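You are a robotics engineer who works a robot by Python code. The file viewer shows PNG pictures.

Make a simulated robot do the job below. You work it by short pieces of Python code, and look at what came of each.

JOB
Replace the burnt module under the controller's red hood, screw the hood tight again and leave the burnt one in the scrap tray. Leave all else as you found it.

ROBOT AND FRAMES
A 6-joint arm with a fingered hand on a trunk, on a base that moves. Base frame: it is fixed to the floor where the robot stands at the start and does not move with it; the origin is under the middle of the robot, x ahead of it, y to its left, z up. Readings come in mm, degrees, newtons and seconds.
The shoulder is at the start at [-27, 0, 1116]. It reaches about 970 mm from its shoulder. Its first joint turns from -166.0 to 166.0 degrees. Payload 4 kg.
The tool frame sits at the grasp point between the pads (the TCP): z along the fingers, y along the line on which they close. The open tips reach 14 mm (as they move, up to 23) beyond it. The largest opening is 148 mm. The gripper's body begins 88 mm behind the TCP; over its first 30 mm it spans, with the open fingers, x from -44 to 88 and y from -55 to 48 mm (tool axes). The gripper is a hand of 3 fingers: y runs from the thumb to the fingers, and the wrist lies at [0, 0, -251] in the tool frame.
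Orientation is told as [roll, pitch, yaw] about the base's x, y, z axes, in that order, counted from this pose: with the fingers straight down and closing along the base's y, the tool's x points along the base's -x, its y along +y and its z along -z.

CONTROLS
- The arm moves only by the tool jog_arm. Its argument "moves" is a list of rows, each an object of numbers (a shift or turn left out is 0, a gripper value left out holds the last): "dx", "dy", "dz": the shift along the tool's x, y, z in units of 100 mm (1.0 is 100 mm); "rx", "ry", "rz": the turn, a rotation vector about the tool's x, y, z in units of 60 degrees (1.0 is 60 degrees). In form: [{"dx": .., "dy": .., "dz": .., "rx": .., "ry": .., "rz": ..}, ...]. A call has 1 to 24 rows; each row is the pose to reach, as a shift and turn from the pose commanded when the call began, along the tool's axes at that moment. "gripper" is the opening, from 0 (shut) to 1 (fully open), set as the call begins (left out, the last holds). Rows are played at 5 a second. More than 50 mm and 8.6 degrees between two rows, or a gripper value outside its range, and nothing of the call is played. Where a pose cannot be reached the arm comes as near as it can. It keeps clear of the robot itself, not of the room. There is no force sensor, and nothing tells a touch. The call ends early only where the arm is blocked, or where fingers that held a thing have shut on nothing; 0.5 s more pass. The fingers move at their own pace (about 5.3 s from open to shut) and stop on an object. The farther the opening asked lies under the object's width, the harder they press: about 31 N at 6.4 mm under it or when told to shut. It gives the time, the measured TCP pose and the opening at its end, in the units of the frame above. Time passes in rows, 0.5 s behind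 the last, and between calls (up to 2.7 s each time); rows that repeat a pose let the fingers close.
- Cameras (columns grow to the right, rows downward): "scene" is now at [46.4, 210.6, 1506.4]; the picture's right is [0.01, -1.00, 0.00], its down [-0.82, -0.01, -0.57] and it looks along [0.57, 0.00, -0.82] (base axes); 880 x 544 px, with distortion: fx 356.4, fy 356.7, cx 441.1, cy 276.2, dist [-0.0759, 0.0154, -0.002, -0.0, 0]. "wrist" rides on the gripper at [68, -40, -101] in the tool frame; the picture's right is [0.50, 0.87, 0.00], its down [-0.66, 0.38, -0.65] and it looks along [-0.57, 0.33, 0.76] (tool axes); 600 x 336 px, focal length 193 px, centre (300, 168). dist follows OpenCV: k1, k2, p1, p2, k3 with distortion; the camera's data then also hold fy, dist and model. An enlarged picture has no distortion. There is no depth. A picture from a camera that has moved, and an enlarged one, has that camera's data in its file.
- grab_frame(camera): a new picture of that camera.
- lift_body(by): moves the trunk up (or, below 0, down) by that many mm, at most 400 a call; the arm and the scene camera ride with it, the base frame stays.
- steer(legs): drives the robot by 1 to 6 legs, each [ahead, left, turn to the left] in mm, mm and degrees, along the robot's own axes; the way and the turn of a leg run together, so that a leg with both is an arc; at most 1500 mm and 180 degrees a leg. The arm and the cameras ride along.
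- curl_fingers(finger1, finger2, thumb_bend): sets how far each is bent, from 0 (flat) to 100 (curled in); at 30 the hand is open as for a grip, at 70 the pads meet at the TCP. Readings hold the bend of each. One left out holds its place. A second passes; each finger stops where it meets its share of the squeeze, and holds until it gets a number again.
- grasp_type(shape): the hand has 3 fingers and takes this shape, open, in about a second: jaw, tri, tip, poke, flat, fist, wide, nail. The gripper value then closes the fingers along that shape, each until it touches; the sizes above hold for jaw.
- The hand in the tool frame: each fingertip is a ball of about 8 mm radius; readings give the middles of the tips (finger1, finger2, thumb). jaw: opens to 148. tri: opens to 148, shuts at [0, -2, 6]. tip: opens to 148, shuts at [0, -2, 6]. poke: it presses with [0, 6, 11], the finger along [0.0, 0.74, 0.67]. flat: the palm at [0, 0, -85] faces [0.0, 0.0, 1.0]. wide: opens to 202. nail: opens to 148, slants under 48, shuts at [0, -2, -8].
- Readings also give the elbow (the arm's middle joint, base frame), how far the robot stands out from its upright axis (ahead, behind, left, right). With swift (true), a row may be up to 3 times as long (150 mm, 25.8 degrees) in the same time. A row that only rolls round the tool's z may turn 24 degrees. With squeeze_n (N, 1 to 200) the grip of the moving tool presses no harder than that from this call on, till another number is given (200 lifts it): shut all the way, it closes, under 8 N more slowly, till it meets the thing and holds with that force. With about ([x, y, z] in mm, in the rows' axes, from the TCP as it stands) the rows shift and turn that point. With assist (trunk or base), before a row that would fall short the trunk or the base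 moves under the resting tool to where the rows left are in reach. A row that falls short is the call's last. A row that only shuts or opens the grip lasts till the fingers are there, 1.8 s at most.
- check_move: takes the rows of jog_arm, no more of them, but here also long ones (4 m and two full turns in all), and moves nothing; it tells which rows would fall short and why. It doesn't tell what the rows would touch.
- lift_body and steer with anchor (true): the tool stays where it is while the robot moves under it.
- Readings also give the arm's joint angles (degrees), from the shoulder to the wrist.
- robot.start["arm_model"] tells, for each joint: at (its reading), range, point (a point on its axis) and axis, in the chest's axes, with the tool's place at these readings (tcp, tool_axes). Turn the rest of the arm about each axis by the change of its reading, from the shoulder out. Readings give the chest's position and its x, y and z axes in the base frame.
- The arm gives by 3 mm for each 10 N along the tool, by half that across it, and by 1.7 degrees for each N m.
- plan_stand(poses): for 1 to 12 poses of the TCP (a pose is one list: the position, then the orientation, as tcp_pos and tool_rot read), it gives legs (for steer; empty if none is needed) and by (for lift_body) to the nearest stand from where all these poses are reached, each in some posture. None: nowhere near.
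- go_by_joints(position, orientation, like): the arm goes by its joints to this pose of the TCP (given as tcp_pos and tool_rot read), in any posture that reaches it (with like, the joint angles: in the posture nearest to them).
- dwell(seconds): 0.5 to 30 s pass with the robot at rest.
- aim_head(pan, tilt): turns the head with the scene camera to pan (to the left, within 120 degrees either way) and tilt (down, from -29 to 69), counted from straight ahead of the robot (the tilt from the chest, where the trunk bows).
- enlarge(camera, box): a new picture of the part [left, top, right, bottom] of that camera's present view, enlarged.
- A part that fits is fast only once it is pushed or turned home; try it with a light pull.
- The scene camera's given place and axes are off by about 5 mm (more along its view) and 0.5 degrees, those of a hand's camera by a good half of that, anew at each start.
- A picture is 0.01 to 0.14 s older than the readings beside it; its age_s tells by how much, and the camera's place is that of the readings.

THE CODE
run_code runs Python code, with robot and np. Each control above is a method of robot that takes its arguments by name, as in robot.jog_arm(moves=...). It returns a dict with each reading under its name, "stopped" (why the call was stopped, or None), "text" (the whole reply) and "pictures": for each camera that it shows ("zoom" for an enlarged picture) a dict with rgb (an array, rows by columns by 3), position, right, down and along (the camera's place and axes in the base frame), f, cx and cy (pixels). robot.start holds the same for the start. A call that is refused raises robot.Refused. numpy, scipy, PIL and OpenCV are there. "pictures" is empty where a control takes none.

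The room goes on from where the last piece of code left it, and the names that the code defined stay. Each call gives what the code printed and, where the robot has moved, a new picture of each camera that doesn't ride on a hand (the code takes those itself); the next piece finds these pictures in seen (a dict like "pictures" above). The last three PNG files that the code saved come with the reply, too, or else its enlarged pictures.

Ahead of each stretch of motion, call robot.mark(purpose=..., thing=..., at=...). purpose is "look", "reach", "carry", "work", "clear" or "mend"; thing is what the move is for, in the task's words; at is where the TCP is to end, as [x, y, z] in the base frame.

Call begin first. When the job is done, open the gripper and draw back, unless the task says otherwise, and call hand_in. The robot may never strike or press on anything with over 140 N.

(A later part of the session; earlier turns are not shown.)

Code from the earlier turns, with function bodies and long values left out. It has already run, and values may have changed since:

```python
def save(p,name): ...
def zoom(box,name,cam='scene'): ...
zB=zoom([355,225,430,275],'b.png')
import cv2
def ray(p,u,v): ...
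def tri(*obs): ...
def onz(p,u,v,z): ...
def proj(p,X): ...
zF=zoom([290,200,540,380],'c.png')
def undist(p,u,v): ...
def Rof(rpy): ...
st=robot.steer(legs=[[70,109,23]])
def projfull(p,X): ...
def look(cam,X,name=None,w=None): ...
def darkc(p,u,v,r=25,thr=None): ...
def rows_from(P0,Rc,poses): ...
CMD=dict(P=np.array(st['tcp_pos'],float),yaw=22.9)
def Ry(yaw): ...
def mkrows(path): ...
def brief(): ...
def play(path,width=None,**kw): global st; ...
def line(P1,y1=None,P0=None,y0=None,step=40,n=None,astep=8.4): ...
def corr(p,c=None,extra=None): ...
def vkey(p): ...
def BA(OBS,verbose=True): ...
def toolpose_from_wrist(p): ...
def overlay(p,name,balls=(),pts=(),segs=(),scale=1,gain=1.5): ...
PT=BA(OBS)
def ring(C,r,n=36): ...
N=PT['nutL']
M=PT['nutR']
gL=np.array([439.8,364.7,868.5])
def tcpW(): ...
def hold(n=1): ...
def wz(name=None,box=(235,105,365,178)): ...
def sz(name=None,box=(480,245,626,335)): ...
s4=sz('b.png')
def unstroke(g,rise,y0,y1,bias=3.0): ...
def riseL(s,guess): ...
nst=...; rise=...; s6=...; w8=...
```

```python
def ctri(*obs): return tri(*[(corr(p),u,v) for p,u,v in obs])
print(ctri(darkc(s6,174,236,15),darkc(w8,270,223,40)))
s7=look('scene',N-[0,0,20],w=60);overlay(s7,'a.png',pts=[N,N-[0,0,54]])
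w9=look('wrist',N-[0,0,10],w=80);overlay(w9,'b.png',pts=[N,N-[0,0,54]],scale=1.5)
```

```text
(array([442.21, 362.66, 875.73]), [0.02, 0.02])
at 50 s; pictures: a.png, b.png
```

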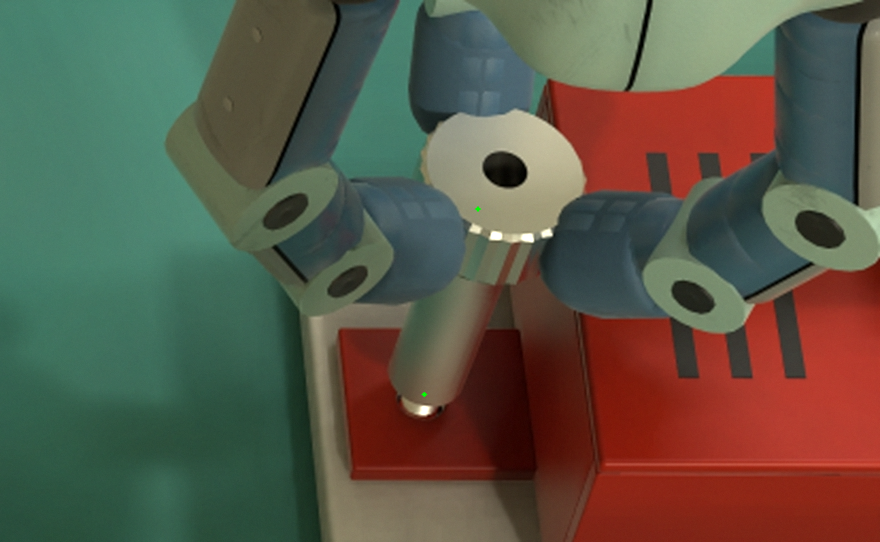

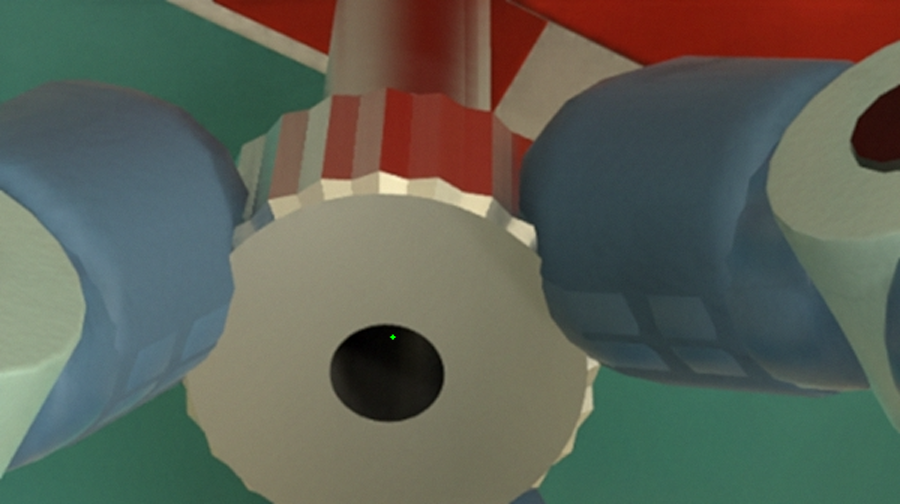

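```python
def arc(P1,y1,ztop,up=None,down=None,step=32,first=None):
    """straight up, rounded corner, across, rounded corner, straight down; the turn is spread over the free part"""
    P0=CMD['P'];P1=np.array(P1,float);y0=CMD['yaw']
    up=P0[2] if up is None else up;down=P1[2] if down is None else down
    A=np.r_[P0[:2],up];B=np.r_[P1[:2],down];d=B-A;d[2]=0;L=np.linalg.norm(d);e=d/max(L,1e-6);k=min(35,L/2)
    A1=np.r_[P0[:2],ztop];B1=np.r_[P1[:2],ztop];t=np.linspace(0,1,30)[:,None]
    bez=lambda a,b,c:(1-t)**2*a+2*t*(1-t)*b+t*t*c
    C=np.vstack([bez(A,A1,A1+e*k),bez(B1-e*k,B1,B)]);s=np.r_[0,np.cumsum(np.linalg.norm(np.diff(C,axis=0),axis=1)+1e-9)]
    n=int(max(np.ceil(s[-1]/step),np.ceil(abs(y1-y0)/8.4),1))
    mid=[(np.array([np.interp(s[-1]*i/n,s,C[:,j]) for j in range(3)]),y0+(y1-y0)*i/n) for i in range(1,n+1)]
    pre=[]
    if up>P0[2]+.1:
        Q=P0
        for f in (first or []): Q=Q+[0,0,f];pre.append((Q,y0))
        if up>Q[2]+.1: pre+=line(A,y0,P0=Q,step=20)
    post=line(P1,y1,P0=B,y0=y1,step=18) if down>P1[2]+.1 else []
    return pre+mid+post
pF=PT['pegF'];pN=PT['pegN']
robot.mark(purpose='carry',thing='left thumb nut to the wooden peg',at=[564,150,862])
path=arc([pF[0],pF[1],881],70,942,up=910,down=900,first=[5,10]);print(len(path))
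play(path)
s8=look('scene',pF+[0,0,28],w=70);overlay(s8,'a.png',pts=[pF])
w10=look('wrist',pF+[0,0,25],w=130);overlay(w10,'b.png',pts=[pF],scale=2)
```

```text
16
t 54.1 stopped None | cmd [564.07 149.79 881.  ] 70.0 | tcp [564.4, 150.3, 879.3] [0.0, 0.1, 70.1] err [ 0.33  0.51 -1.7 ] w 23.2 
   tips [[17.4, 7.4, 4.9], [-12.7, 6.8, 4.4], [0.1, -19.2, 4.6]] bend [65.0, 68.0, 63.0] J [18.8, 35.8, 0.0, 94.5, 3.6, 42.2, -158.5]
at 54 s; pictures: scene, a.png, b.png
```

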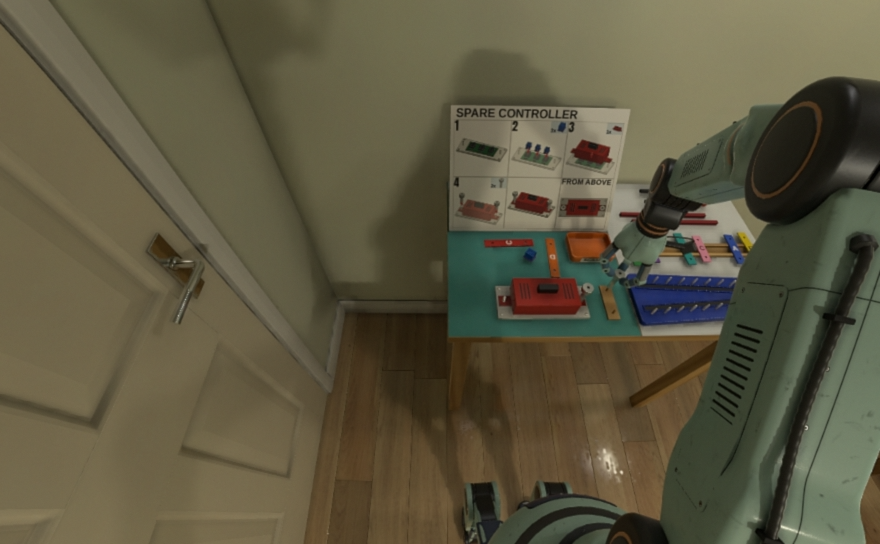

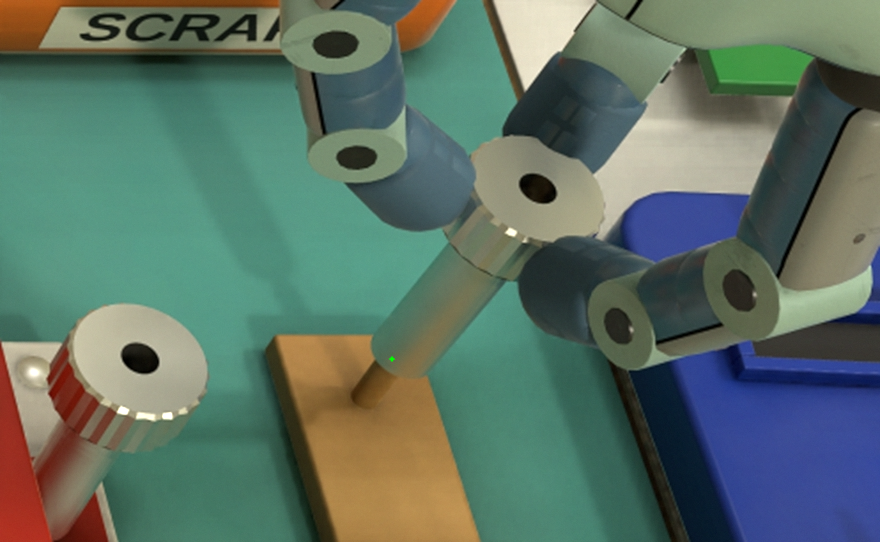

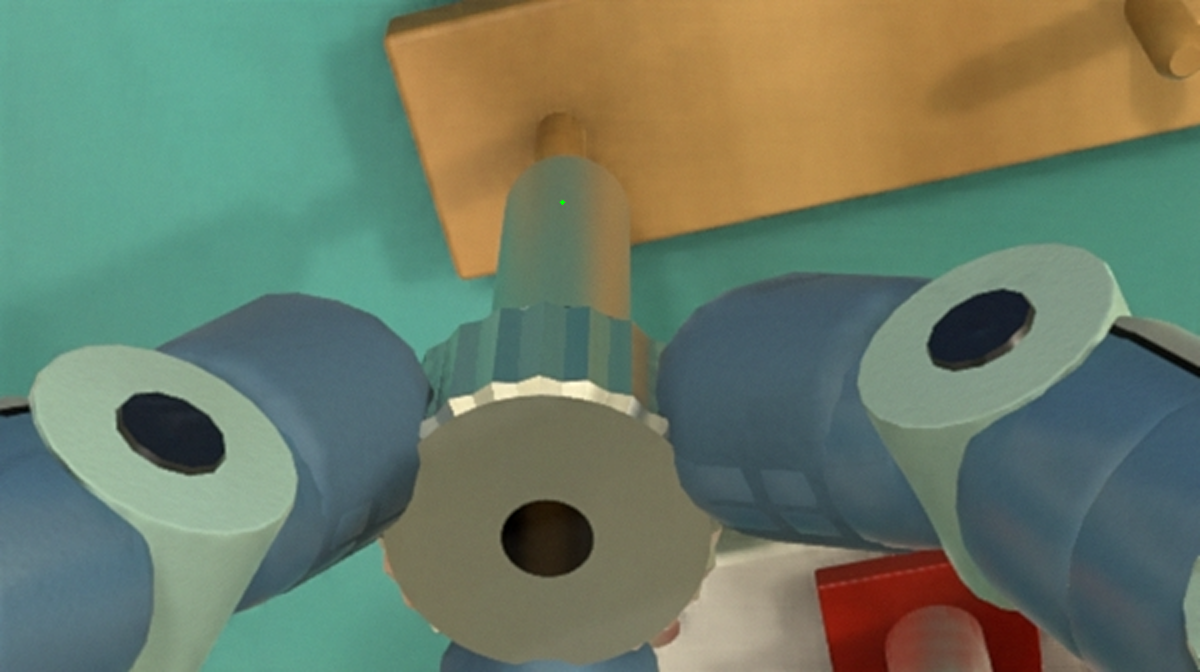

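```python
B,e=ctri((s8,404,350),(w10,284,105));Pb,e2=ctri((s8,365,396),(w10,280.7,67));Tp,e3=ctri(darkc(s8,538,188,28),darkc(w10,274,269,36))
print(B,e,Pb,e2,Tp,e3)
segs=ring(B,6)+ring(Pb,2.6)
overlay(s8,'a.png',segs=segs,scale=1.6);overlay(w10,'b.png',segs=segs,scale=2)
s9=look('scene',N-[0,0,50],w=40);overlay(s9,'c.png',pts=[N-[0,0,54],N-[0,0,44]])
```

```text
[563.8  148.84 824.26] [0.24, 0.24] [564.66 149.38 806.24] [0.18, 0.18] [564.42 146.89 879.07] [0.18, 0.18]
at 54 s; pictures: a.png, b.png, c.png
```

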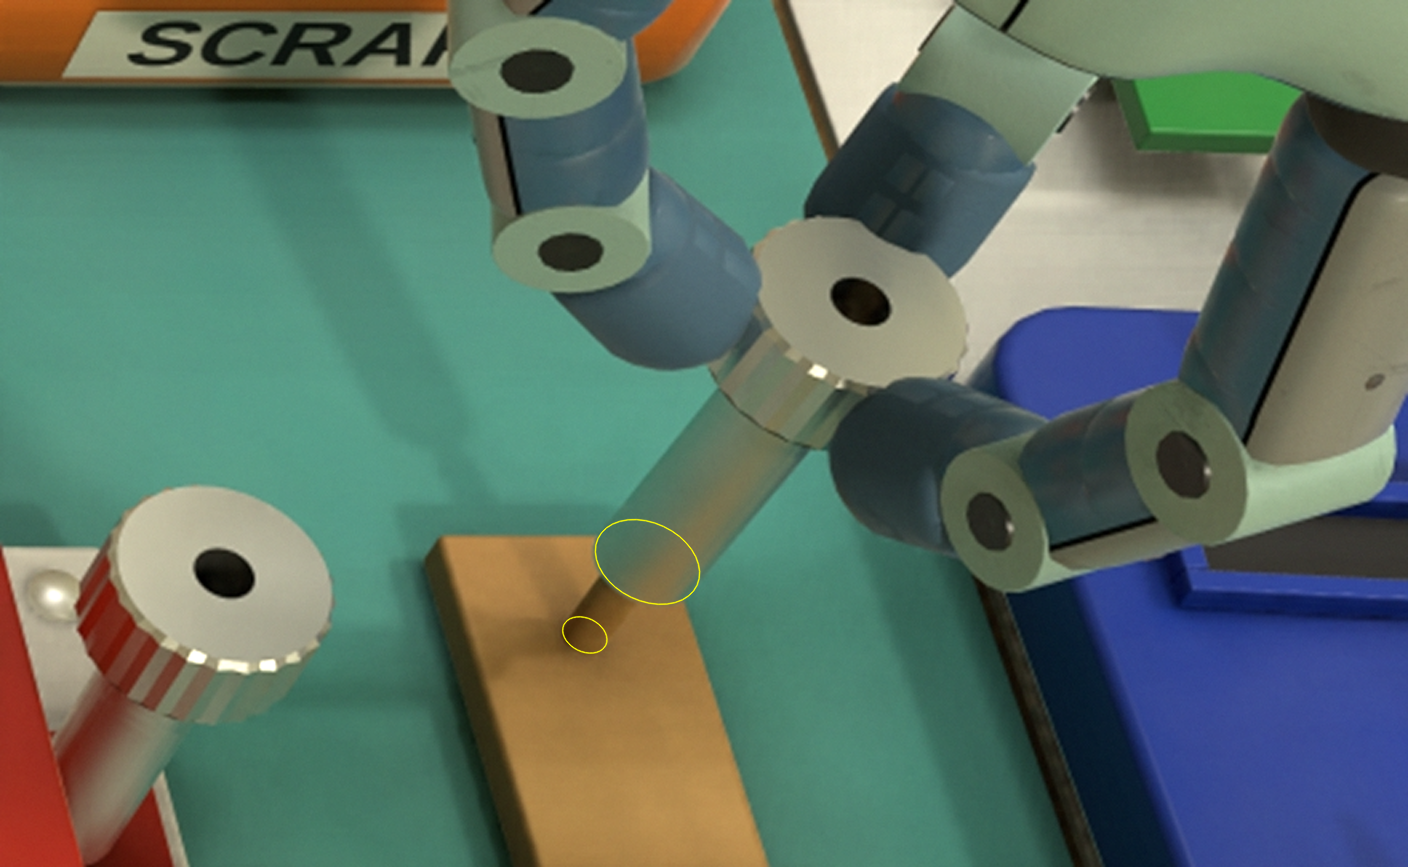

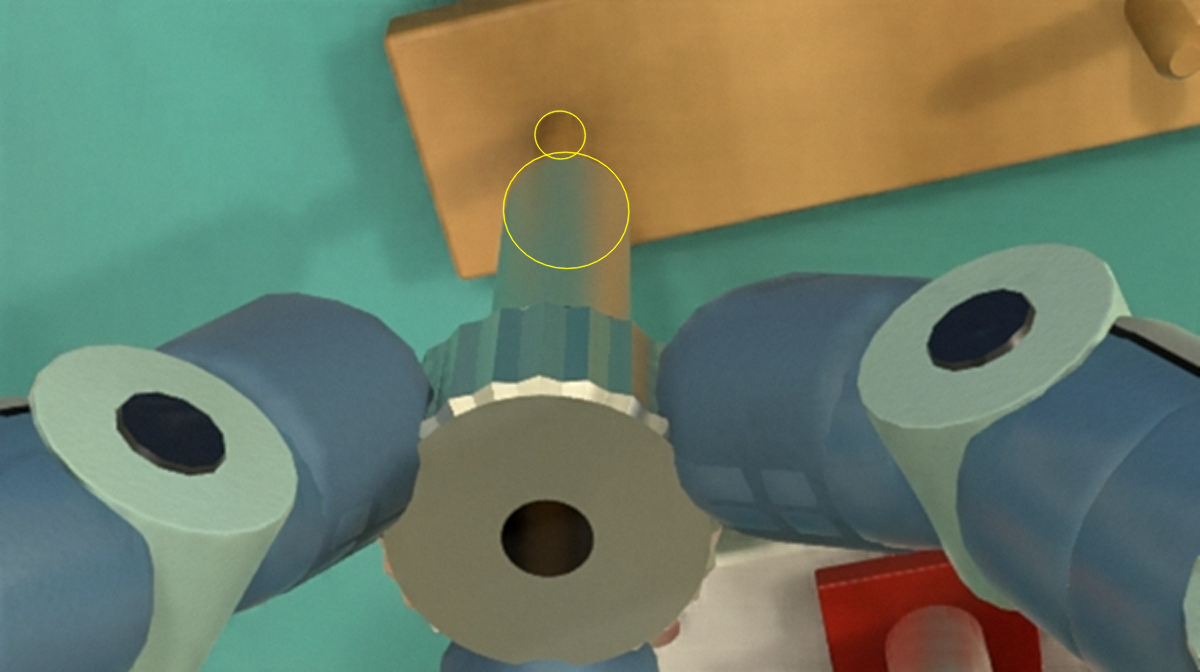

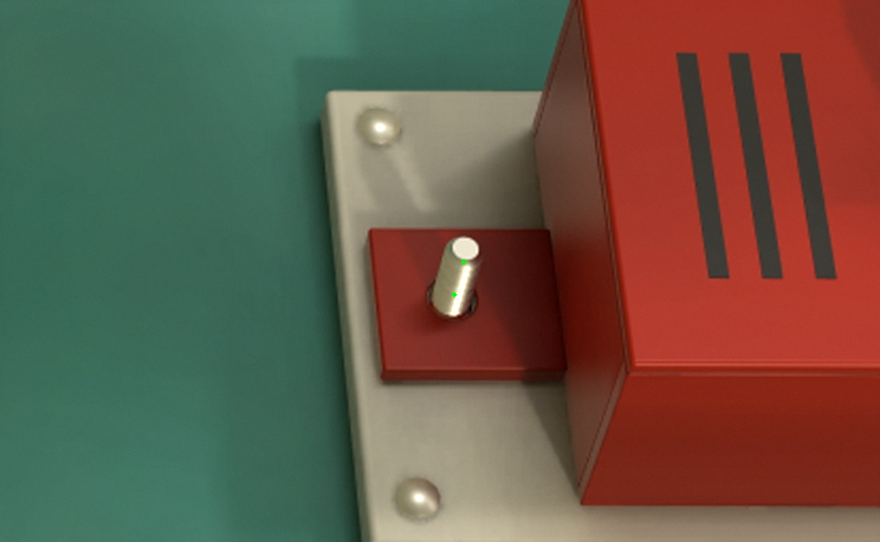

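```python
P=CMD['P']+[0.85,0.6,0];y=CMD['yaw']
play([(P-[0,0,1.5],y),(P-[0,0,5],y),(P-[0,0,9],y),(P-[0,-.1,14],y),(P-[0,-.2,18],y)])
s8=look('scene',pF+[0,0,28],w=70);w10=look('wrist',pF+[0,0,15],w=130)
segs=ring(Pb,6)
overlay(s8,'a.png',segs=segs,pts=[Pb+[0,0,55]]);overlay(w10,'b.png',segs=segs,pts=[Pb+[0,0,55]],scale=1.5);print(toolpose_from_wrist(w10)[0])
```

```text
t 55.5 stopped None | cmd [564.92 150.59 863.  ] 70.0 | tcp [564.9, 151.1, 863.1] [0.0, 0.1, 70.1] err [-0.02  0.51  0.1 ] w 23.0 
   tips [[17.4, 7.4, 4.9], [-13.0, 4.8, 5.7], [0.1, -19.2, 4.6]] bend [65.0, 67.0, 63.0] J [18.6, 37.6, 0.0, 94.4, 3.7, 40.5, -158.4]
[564.21 151.02 862.67]
at 55 s; pictures: scene, a.png, b.png
```

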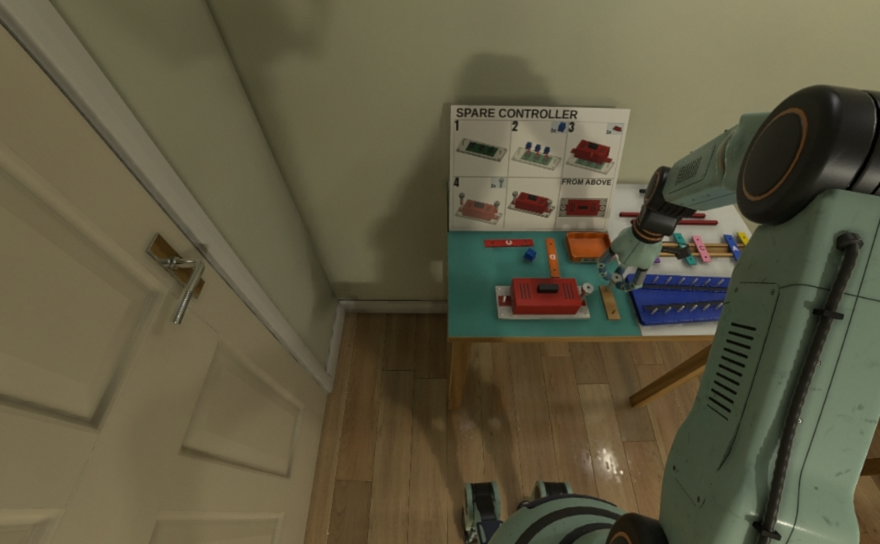

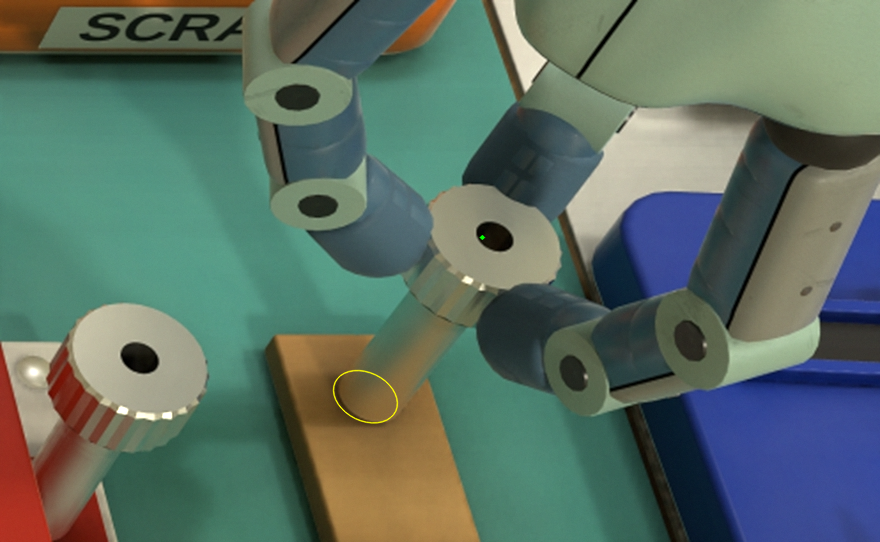

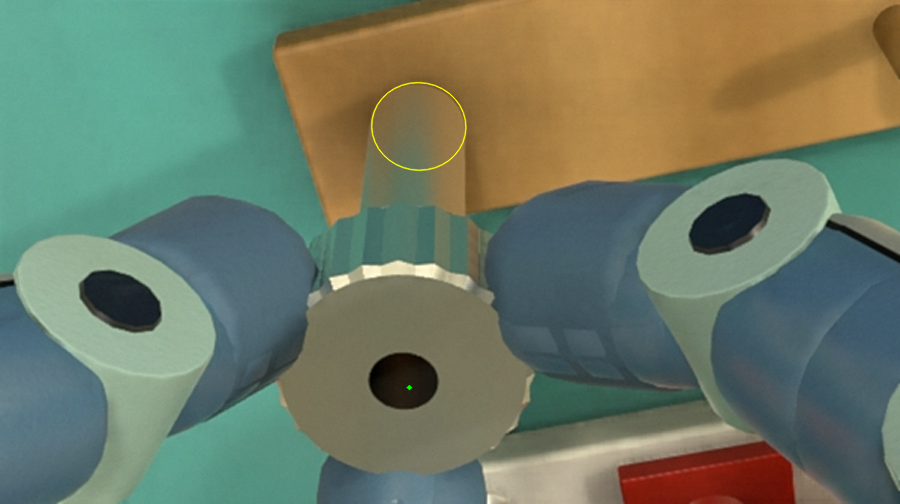

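```python
parkL=(CMD['P'].copy(),CMD['yaw']);PbF=Pb.copy()
gR=np.array([508.8,203.6,868.3])
robot.mark(purpose='clear',thing='left thumb nut',at=CMD['P'].tolist())
play(hold(1),width=40)
robot.mark(purpose='reach',thing='right thumb nut of the red hood',at=gR.tolist())
path=arc(gR,-88,900,up=884,down=888);print(len(path))
play(path)
w11=wz('a.png');s10=sz('b.png')
print(toolpose_from_wrist(w11)[0],ctri(darkc(s10,646,254,15),darkc(w11,276,245,40)),darkc(w11,276,245,40)[1:])
```

```text
t 56.7 stopped None | cmd [564.92 150.59 863.  ] 70.0 | tcp [565.0, 151.1, 863.1] [0.0, 0.1, 70.1] err [0.08 0.51 0.1 ] w 40.9 
   tips [[24.2, 13.6, 5.6], [-23.9, 14.3, 5.8], [-0.6, -27.4, 6.3]] bend [59.0, 59.0, 59.0] J [18.6, 37.6, 0.0, 94.4, 3.7, 40.4, -158.4]
23
t 61.6 stopped None | cmd [508.8 203.6 868.3] -88.0 | tcp [507.7, 204.7, 868.9] [-0.1, 0.0, -87.9] err [-1.1  1.1  0.6] w 40.1 
   tips [[24.2, 13.6, 5.6], [-23.9, 14.3, 5.8], [-0.6, -27.4, 6.3]] bend [59.0, 59.0, 59.0] J [11.9, 31.6, 0.0, 105.5, 2.9, 35.1, 6.6]
[507.63 204.52 868.42] (array([511.92, 202.71, 863.53]), [0.59, 0.59]) (np.float64(293.8244573082489), np.float64(247.36193921852387))
at 62 s; pictures: scene, a.png, b.png
```

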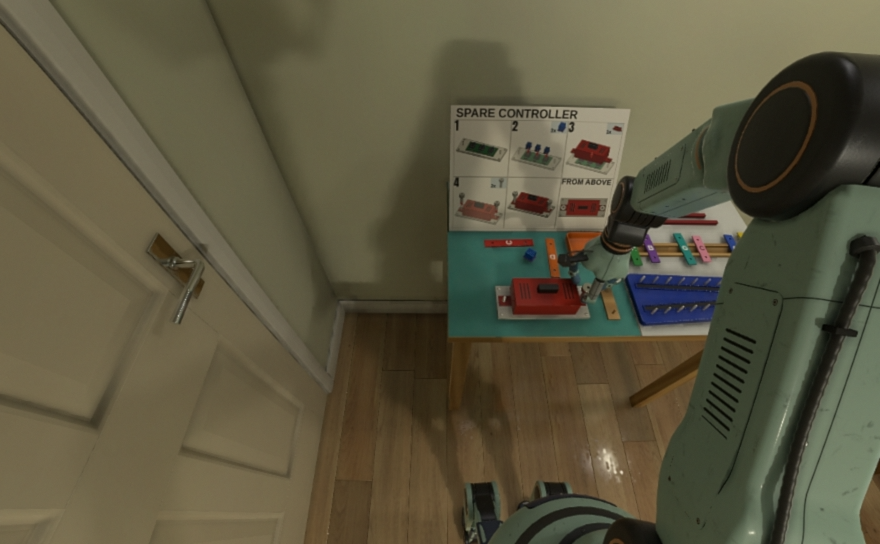

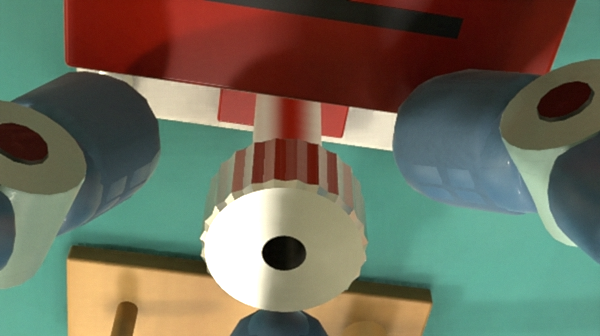

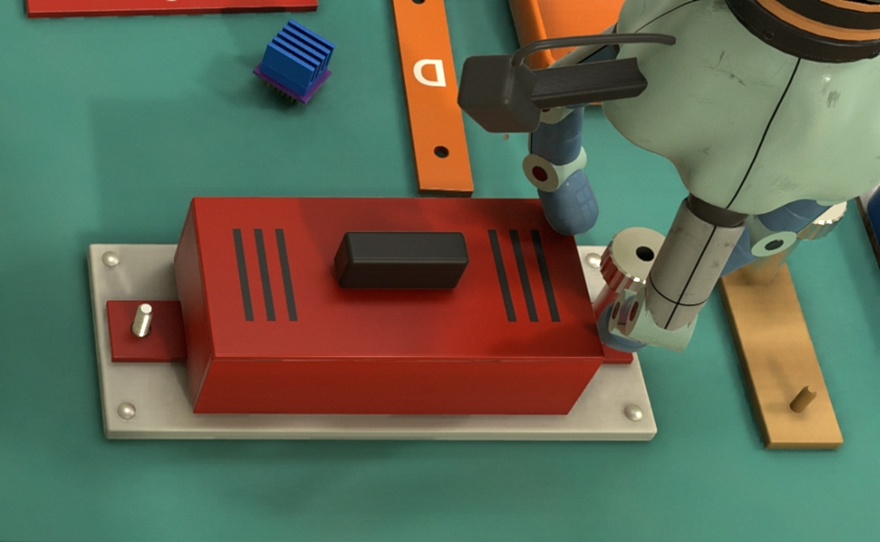

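```python
gR=np.array([509.8,203.1,867.8])
robot.mark(purpose='work',thing='unscrew the right thumb nut of the red hood',at=gR.tolist())
play([(gR,-88)]*5+line(gR,87,P0=gR,astep=23.95),width=0)
def holeW(w,u=277,v=245):
    g=cv2.cvtColor(w['rgb'].astype('uint8'),cv2.COLOR_RGB2GRAY).astype(np.float32)
    k=np.zeros((61,71),np.float32);cv2.ellipse(k,(35,30),(22,18),0,0,360,1,-1)
    m=cv2.matchTemplate(np.log(g[v-70:v+70,u-70:u+70]+10),1-k,cv2.TM_CCOEFF_NORMED);_,_,_,l=cv2.minMaxLoc(m)
    return (w,l[0]+u-70+35.5,l[1]+v-70+30.5)
dR=proj(corr(s4),M+[0,0,1])-proj(corr(s4),M)
def riseR(s,guess):
    a=darkc(s,645.4+dR[0]*guess,254.2+dR[1]*guess,15);b=darkc(s,441,152,13);b0=darkc(s4,441,152,13)
    d=np.array([a[1]-645.4-(b[1]-b0[1]),a[2]-254.2-(b[2]-b0[2])]);return d@dR/(dR@dR)
w8=wz();s6=sz();rise=riseR(s6,.5);print(toolpose_from_wrist(w8)[0],rise,holeW(w8)[1:])
def unstroke(g,rise,y0,y1,bias=0,w=19):
    P=g+[0,0,rise]
    play(hold(1)+[(P,CMD['yaw'])]+line(P,y0,P0=P,astep=23.95),width=34)
    Q=P+[0,0,bias]
    play(hold(1)+([(Q,y0)] if bias else [])+line(Q,y1,P0=Q,astep=23.95),width=w)
if not st['stopped'] and 0.15<rise<0.9:
    unstroke(gR,0.5,-248,87)
    w8=wz();s6=sz();rise=riseR(s6,1.4);print(toolpose_from_wrist(w8)[0],rise,holeW(w8)[1:])
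w8=wz('a.png');s6=sz('b.png')
```

```text
t 64.8 stopped None | cmd [509.8 203.1 867.8] 87.0 | tcp [510.6, 202.9, 867.8] [0.0, 0.1, 87.3] err [ 0.8 -0.2  0. ] w 22.2 
   tips [[14.3, 8.2, 4.6], [-15.0, 7.5, 5.3], [-0.1, -16.7, 5.5]] bend [66.0, 66.0, 64.0] J [12.1, 31.7, 0.0, 105.5, 2.9, 34.9, -168.7]
[508.3  201.83 868.02] 0.476426078882061 (275.5, 249.5)
t 69.2 stopped None | cmd [509.8 203.1 868.3] -248.0 | tcp [508.9, 202.9, 868.1] [0.0, -0.2, 112.1] err [-0.9 -0.2 -0.2] w 35.3 
   tips [[21.3, 13.5, 5.3], [-21.1, 11.4, 5.9], [0.2, -24.1, 5.0]] bend [61.0, 61.0, 60.0] J [12.2, 31.7, 0.0, 105.4, 3.4, 35.2, 166.1]
t 73.3 stopped None | cmd [509.8 203.1 868.3] 87.0 | tcp [509.9, 203.0, 868.1] [0.1, 0.0, 87.0] err [ 0.1 -0.1 -0.2] w 24.9 
   tips [[14.7, 8.0, 3.7], [-13.8, 7.8, 4.6], [0.1, -18.1, 4.8]] bend [66.0, 66.0, 64.0] J [12.1, 31.8, 0.0, 105.3, 2.9, 35.1, -168.4]
[508.6  203.06 867.63] 1.3726044549837082 (275.5, 247.5)
at 73 s; pictures: scene, a.png, b.png
```

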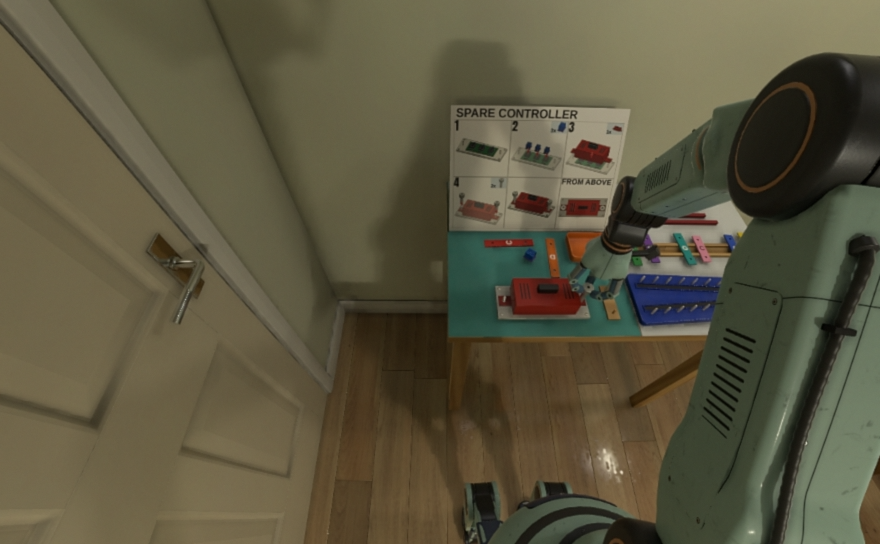

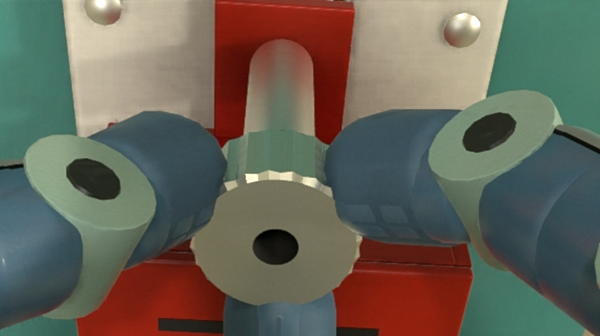

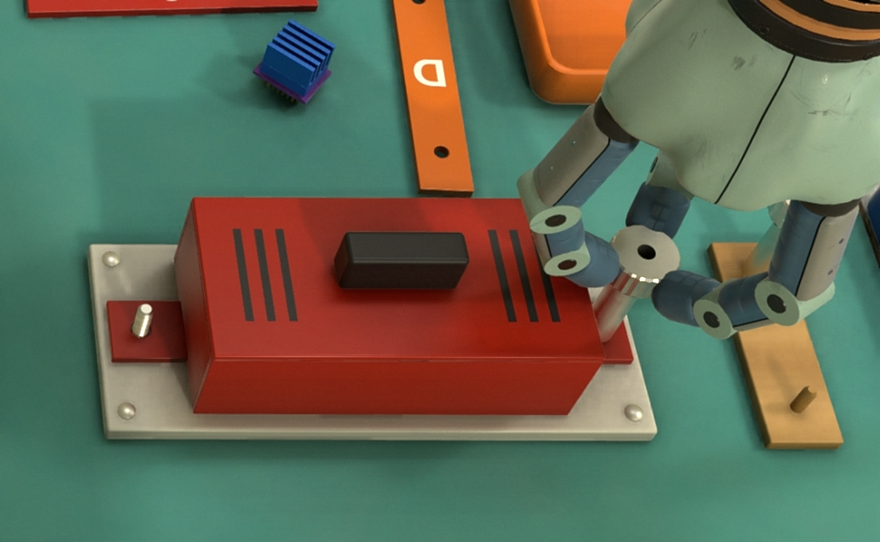

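```python
for i,b in enumerate((0,2.5,2.5)):
    unstroke(gR,rise,-248,87,bias=b)
    w8=wz('a.png');s6=sz('b.png');r=riseR(s6,rise+1.5)
    print('stroke',i+3,toolpose_from_wrist(w8)[0],r,holeW(w8)[1:])
    ok=abs(r-rise-0.93)<0.4 and not st['stopped'];rise=r
    if not ok: break
```

```text
t 77.6 stopped None | cmd [509.8  203.1  869.17] -248.0 | tcp [510.2, 202.5, 869.4] [0.1, -0.3, 111.7] err [ 0.4  -0.6   0.23] w 34.5 
   tips [[22.1, 11.5, 5.8], [-20.9, 12.5, 5.5], [0.2, -25.1, 5.6]] bend [61.0, 61.0, 61.0] J [12.3, 31.7, 0.0, 105.3, 3.3, 35.2, 166.5]
t 81.7 stopped None | cmd [509.8  203.1  869.17] 87.0 | tcp [511.2, 203.1, 868.6] [0.2, -0.1, 87.0] err [ 1.4   0.   -0.57] w 24.2 
   tips [[14.3, 8.5, 3.3], [-13.9, 8.2, 3.1], [-0.3, -17.3, 3.9]] bend [66.0, 66.0, 64.0] J [12.2, 31.7, 0.0, 105.2, 3.2, 35.3, -168.8]
stroke 3 [508.95 203.43 869.28] 2.2720827048426293 (277.5, 250.5)
t 86.0 stopped None | cmd [509.8  203.1  870.07] -248.0 | tcp [510.6, 203.2, 870.0] [-0.1, -0.1, 112.0] err [ 0.8   0.1  -0.07] w 35.1 
   tips [[22.2, 13.1, 5.9], [-21.2, 12.1, 6.4], [-0.2, -24.3, 5.8]] bend [61.0, 61.0, 61.0] J [12.3, 31.5, 0.0, 105.4, 3.4, 35.2, 166.0]
t 90.2 stopped None | cmd [509.8  203.1  872.57] 87.0 | tcp [510.9, 203.4, 870.4] [0.0, 0.0, 87.0] err [ 1.1   0.3  -2.17] w 23.1 
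   tips [[14.4, 7.7, 4.2], [-16.3, 8.8, 4.9], [0.6, -16.5, 4.8]] bend [66.0, 66.0, 64.0] J [12.1, 31.4, 0.0, 105.5, 3.0, 35.1, -168.5]
stroke 4 [508.78 203.63 869.46] 3.06339620778055 (277.5, 245.5)
t 94.5 stopped None | cmd [509.8  203.1  870.86] -248.0 | tcp [509.1, 202.6, 871.4] [-0.1, 0.2, 111.9] err [-0.7  -0.5   0.54] w 33.8 
   tips [[21.5, 12.3, 6.3], [-20.6, 11.8, 6.2], [-0.1, -24.9, 5.7]] bend [61.0, 61.0, 61.0] J [12.1, 31.3, 0.0, 105.5, 2.9, 35.2, 166.8]
t 98.8 stopped None | cmd [509.8  203.1  873.36] 87.0 | tcp [509.2, 203.0, 872.8] [0.4, 0.0, 87.1] err [-0.6  -0.1  -0.56] w 23.5 
   tips [[15.7, 8.5, 5.2], [-14.7, 8.7, 4.3], [-0.2, -16.4, 5.3]] bend [66.0, 66.0, 64.0] J [12.1, 31.3, 0.0, 105.2, 2.9, 35.9, -168.6]
stroke 5 [509.1  202.71 873.21] 5.429674532023872 (275.5, 247.5)
at 99 s; pictures: scene, a.png, b.png
```

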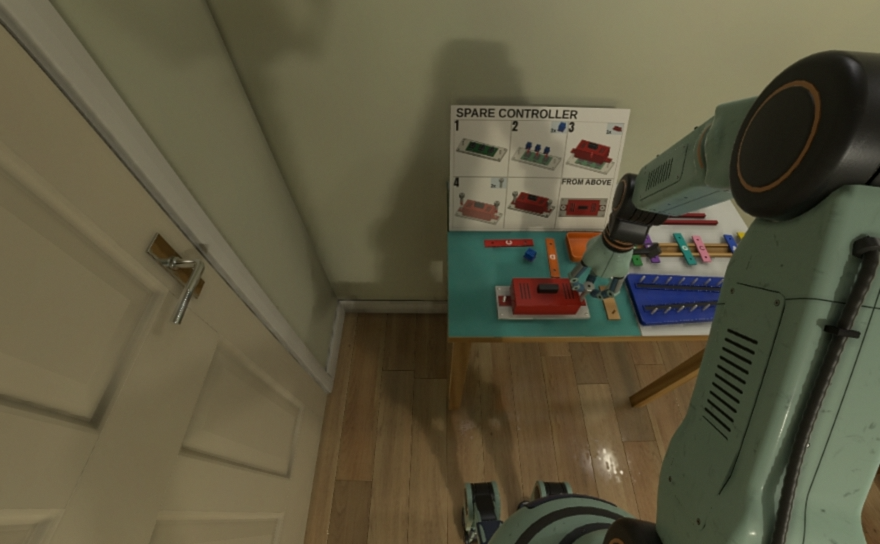

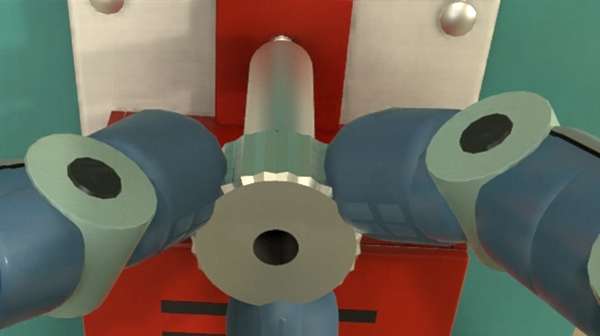

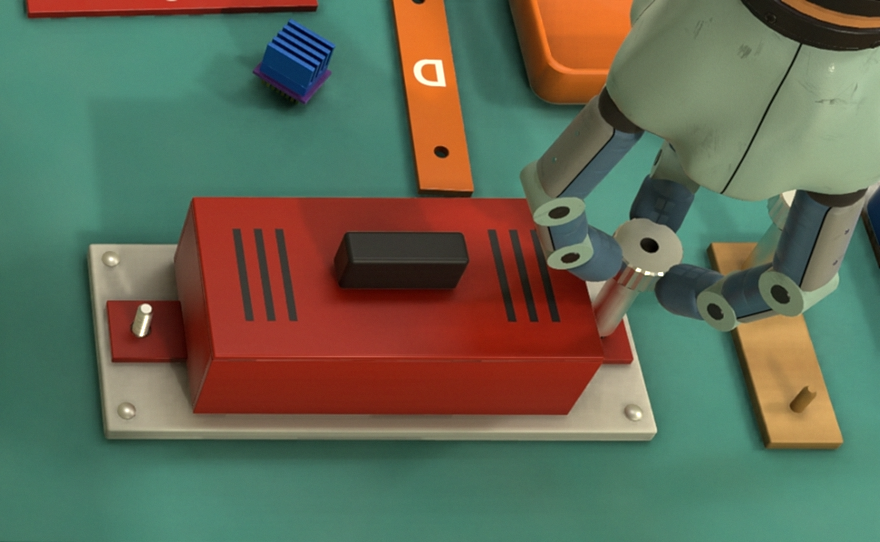

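```python
wRef=w8
robot.mark(purpose='carry',thing='right thumb nut to the wooden peg',at=[510,126,861])
path=arc([510.3,126.1,879.5],70,902,up=891,down=888,first=[4,7],step=25);print(len(path))
play(path)
s8=look('scene',pN+[0,0,28],w=70);overlay(s8,'a.png',pts=[pN],segs=ring([509.5,126.2,806.2],2.6)+ring([509.5,126.2,824.2],6),scale=1.5)
w10=look('wrist',pN+[0,0,20],w=100);overlay(w10,'b.png',pts=[pN],segs=ring([509.5,126.2,806.2],2.6)+ring([509.5,126.2,824.2],6),scale=2)
```

```text
8
t 100.7 stopped None | cmd [510.3 126.1 879.5] 70.0 | tcp [509.5, 125.8, 879.0] [0.0, 0.1, 70.3] err [-0.8 -0.3 -0.5] w 23.5 
   tips [[15.7, 8.5, 5.2], [-15.7, 8.4, 4.1], [-0.2, -16.4, 5.3]] bend [66.0, 66.0, 64.0] J [21.2, 29.8, 0.0, 107.4, 4.9, 35.2, -162.4]
at 101 s; pictures: scene, a.png, b.png
```

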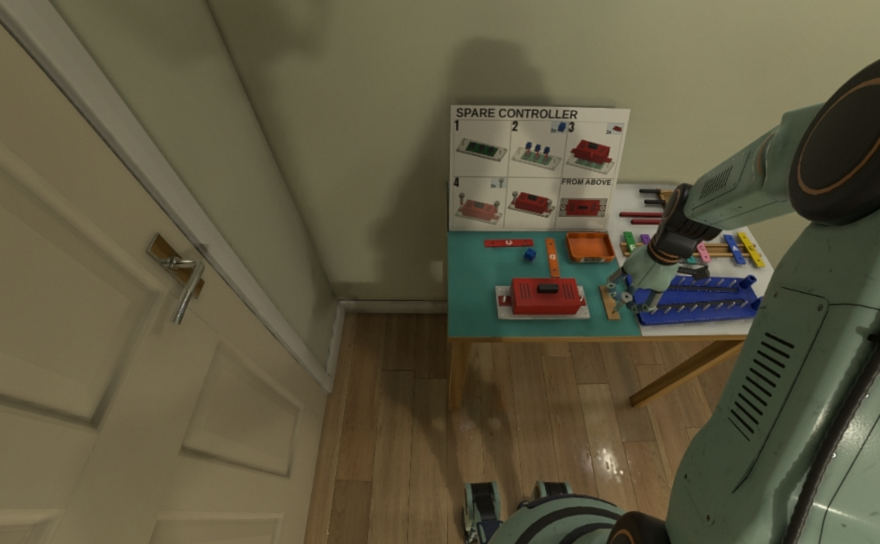

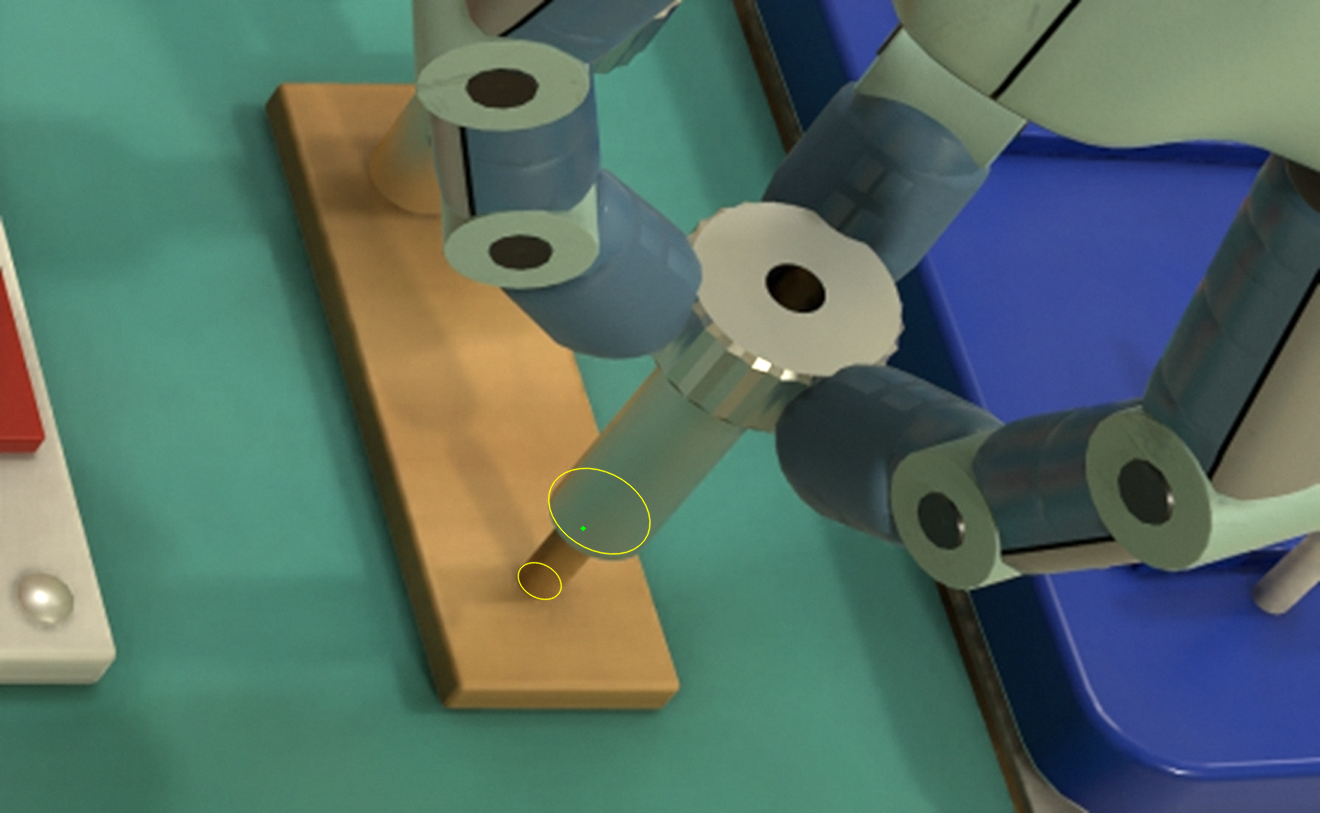

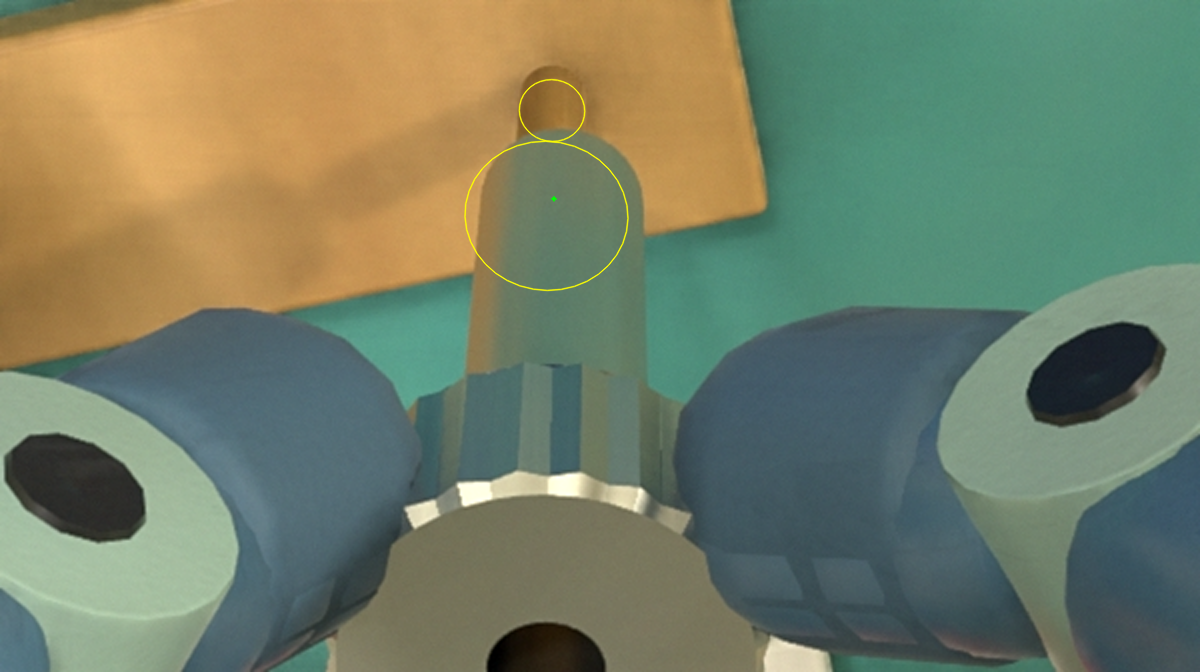

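```python
P=CMD['P']+[0.95,0.15,0];y=CMD['yaw']
play([(P-[0,0,1.5],y),(P-[0,0,5],y),(P-[0,0,9],y),(P-[0,0,14],y),(P-[0,0,18],y)])
s8=look('scene',pN+[0,0,28],w=70);PbN=np.array([509.5,126.2,806.2])
overlay(s8,'a.png',segs=ring(PbN,6),pts=[PbN+[0,0,55]])
Hc=np.mean([PT[k] for k in('hFL','hNL','hNR','hFR')],0);U=PT['nutL']-PT['nutR'];U[2]=0;U/=np.linalg.norm(U);V=np.array([U[1],-U[0],0]);EZ=np.array([0,0,1.])
print(Hc,(N+M)/2,np.degrees(np.arctan2(V[1],V[0])))
def box(C,a,b,z0,z1,ang=None):
    u,v=(U,V) if ang is None else (np.array([-np.sin(np.radians(ang)),np.cos(np.radians(ang)),0]),np.array([np.cos(np.radians(ang)),np.sin(np.radians(ang)),0]))
    c=[np.r_[C[0],C[1],0]+u*i*a/2+v*j*b/2 for i,j in((1,1),(1,-1),(-1,-1),(-1,1))];s=[]
    for i in range(4): s+=[(c[i]+EZ*z,c[(i+1)%4]+EZ*z) for z in(z0,z1)]+[(c[i]+EZ*z0,c[i]+EZ*z1)]
    return s
sH0=look('scene',Hc-[0,0,20],w=110);overlay(sH0,'b.png',segs=box(Hc,44,12,852,866),scale=1.6)
```

```text
t 102.0 stopped None | cmd [511.25 126.25 861.5 ] 70.0 | tcp [511.5, 126.7, 860.1] [0.0, 0.2, 70.3] err [ 0.25  0.45 -1.4 ] w 23.5 
   tips [[15.7, 8.5, 5.2], [-15.7, 8.4, 4.1], [-0.2, -16.4, 5.3]] bend [66.0, 66.0, 64.0] J [20.9, 32.1, 0.0, 107.1, 4.9, 33.3, -162.1]
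[474.1  284.19 851.89] [473.97 284.21 867.65] 23.119012485112112
at 102 s; pictures: scene, a.png, b.png
```

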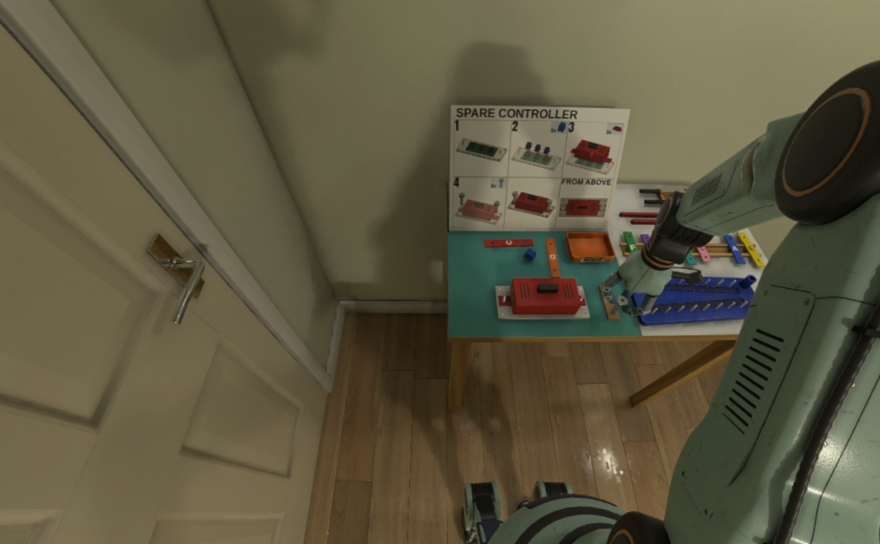

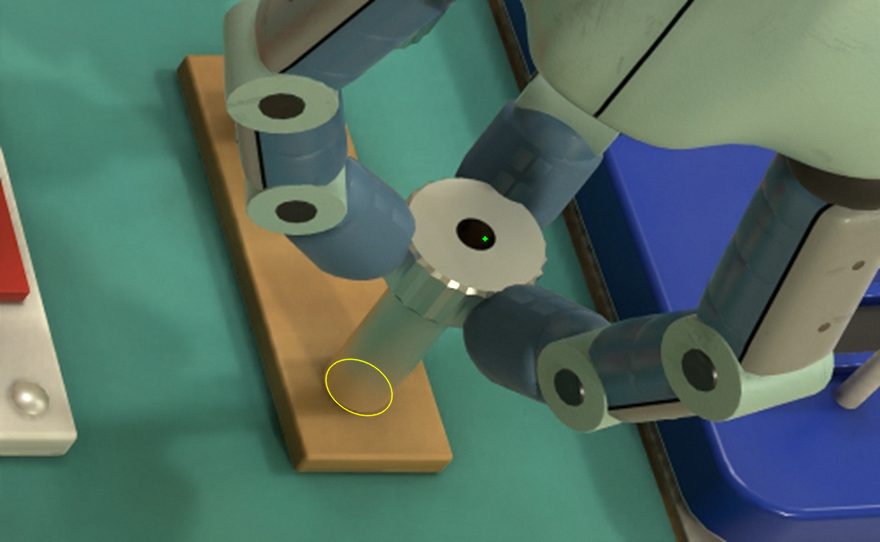

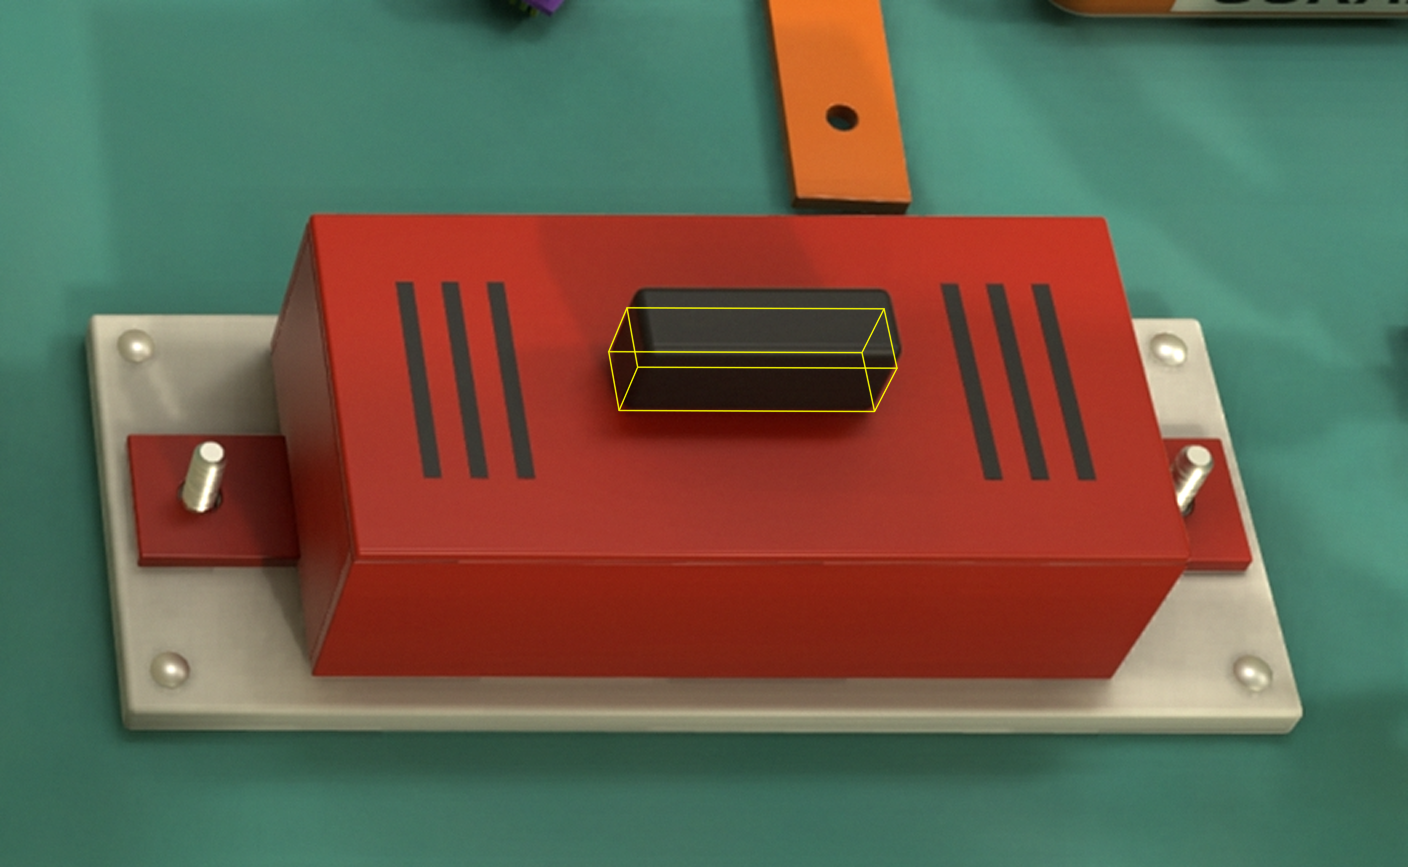

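```python
parkR=(CMD['P'].copy(),CMD['yaw'])
C0=(N+M)/2;C0[2]=0
def uv(X): d=np.array(X)-C0;return np.array([d@U,d@V,d[2]])
def W(u,v,z): return C0+u*U+v*V+z*EZ
zt=801
print('table',[uv(onz(corr(zF),*q,zt)) for q in [(186,484),(106,164),(726,281),(565,22)]])
print('C',[uv(onz(corr(zF),*q,806.5)) for q in [(224,159),(231,176),(371,127),(365,112)]])
print('spare',uv(onz(corr(zB),400,275,826)))
gH=W(0,4.7,868.5)+[0.7,-0.2,0];yH=-66.9
robot.mark(purpose='clear',thing='right thumb nut',at=CMD['P'].tolist())
play(hold(1),width=40)
robot.mark(purpose='reach',thing='red hood (its handle)',at=gH.tolist())
path=arc(gH,yH,902,up=882,down=890);print(len(path))
play(path)
wh0=wz('a.png',box=(200,85,400,197));sh0=sz('b.png');print(toolpose_from_wrist(wh0)[0])
```

```text
table [array([211.96, -84.19, 801.  ]), array([212.17, 220.85, 801.  ]), array([-215.29,  -83.41,  801.  ]), array([-214.98,  224.99,  801.  ])]
C [array([118.69, 182.97, 806.5 ]), array([117.62, 163.05, 806.5 ]), array([ -6.49, 168.64, 806.5 ]), array([ -6.97, 186.8 , 806.5 ])]
spare [  9.68 129.26 826.  ]
t 103.1 stopped None | cmd [511.25 126.25 861.5 ] 70.0 | tcp [511.6, 126.9, 860.4] [-0.1, 0.1, 70.3] err [ 0.35  0.65 -1.1 ] w 38.8 
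   tips [[24.1, 14.4, 6.2], [-24.6, 13.5, 6.3], [0.3, -28.2, 5.8]] bend [59.0, 60.0, 60.0] J [20.9, 32.1, 0.0, 107.1, 5.0, 33.2, -162.2]
21
t 107.7 stopped None | cmd [478.99 285.86 868.5 ] -66.9 | tcp [478.5, 286.6, 868.9] [0.0, 0.1, -66.7] err [-0.49  0.74  0.4 ] w 38.7 
   tips [[24.1, 14.4, 6.2], [-24.6, 13.5, 6.3], [-0.3, -27.6, 5.6]] bend [59.0, 60.0, 60.0] J [1.7, 30.9, 0.0, 106.8, 0.3, 34.2, -2.3]
[477.68 287.19 867.4 ]
at 108 s; pictures: scene, a.png, b.png
```

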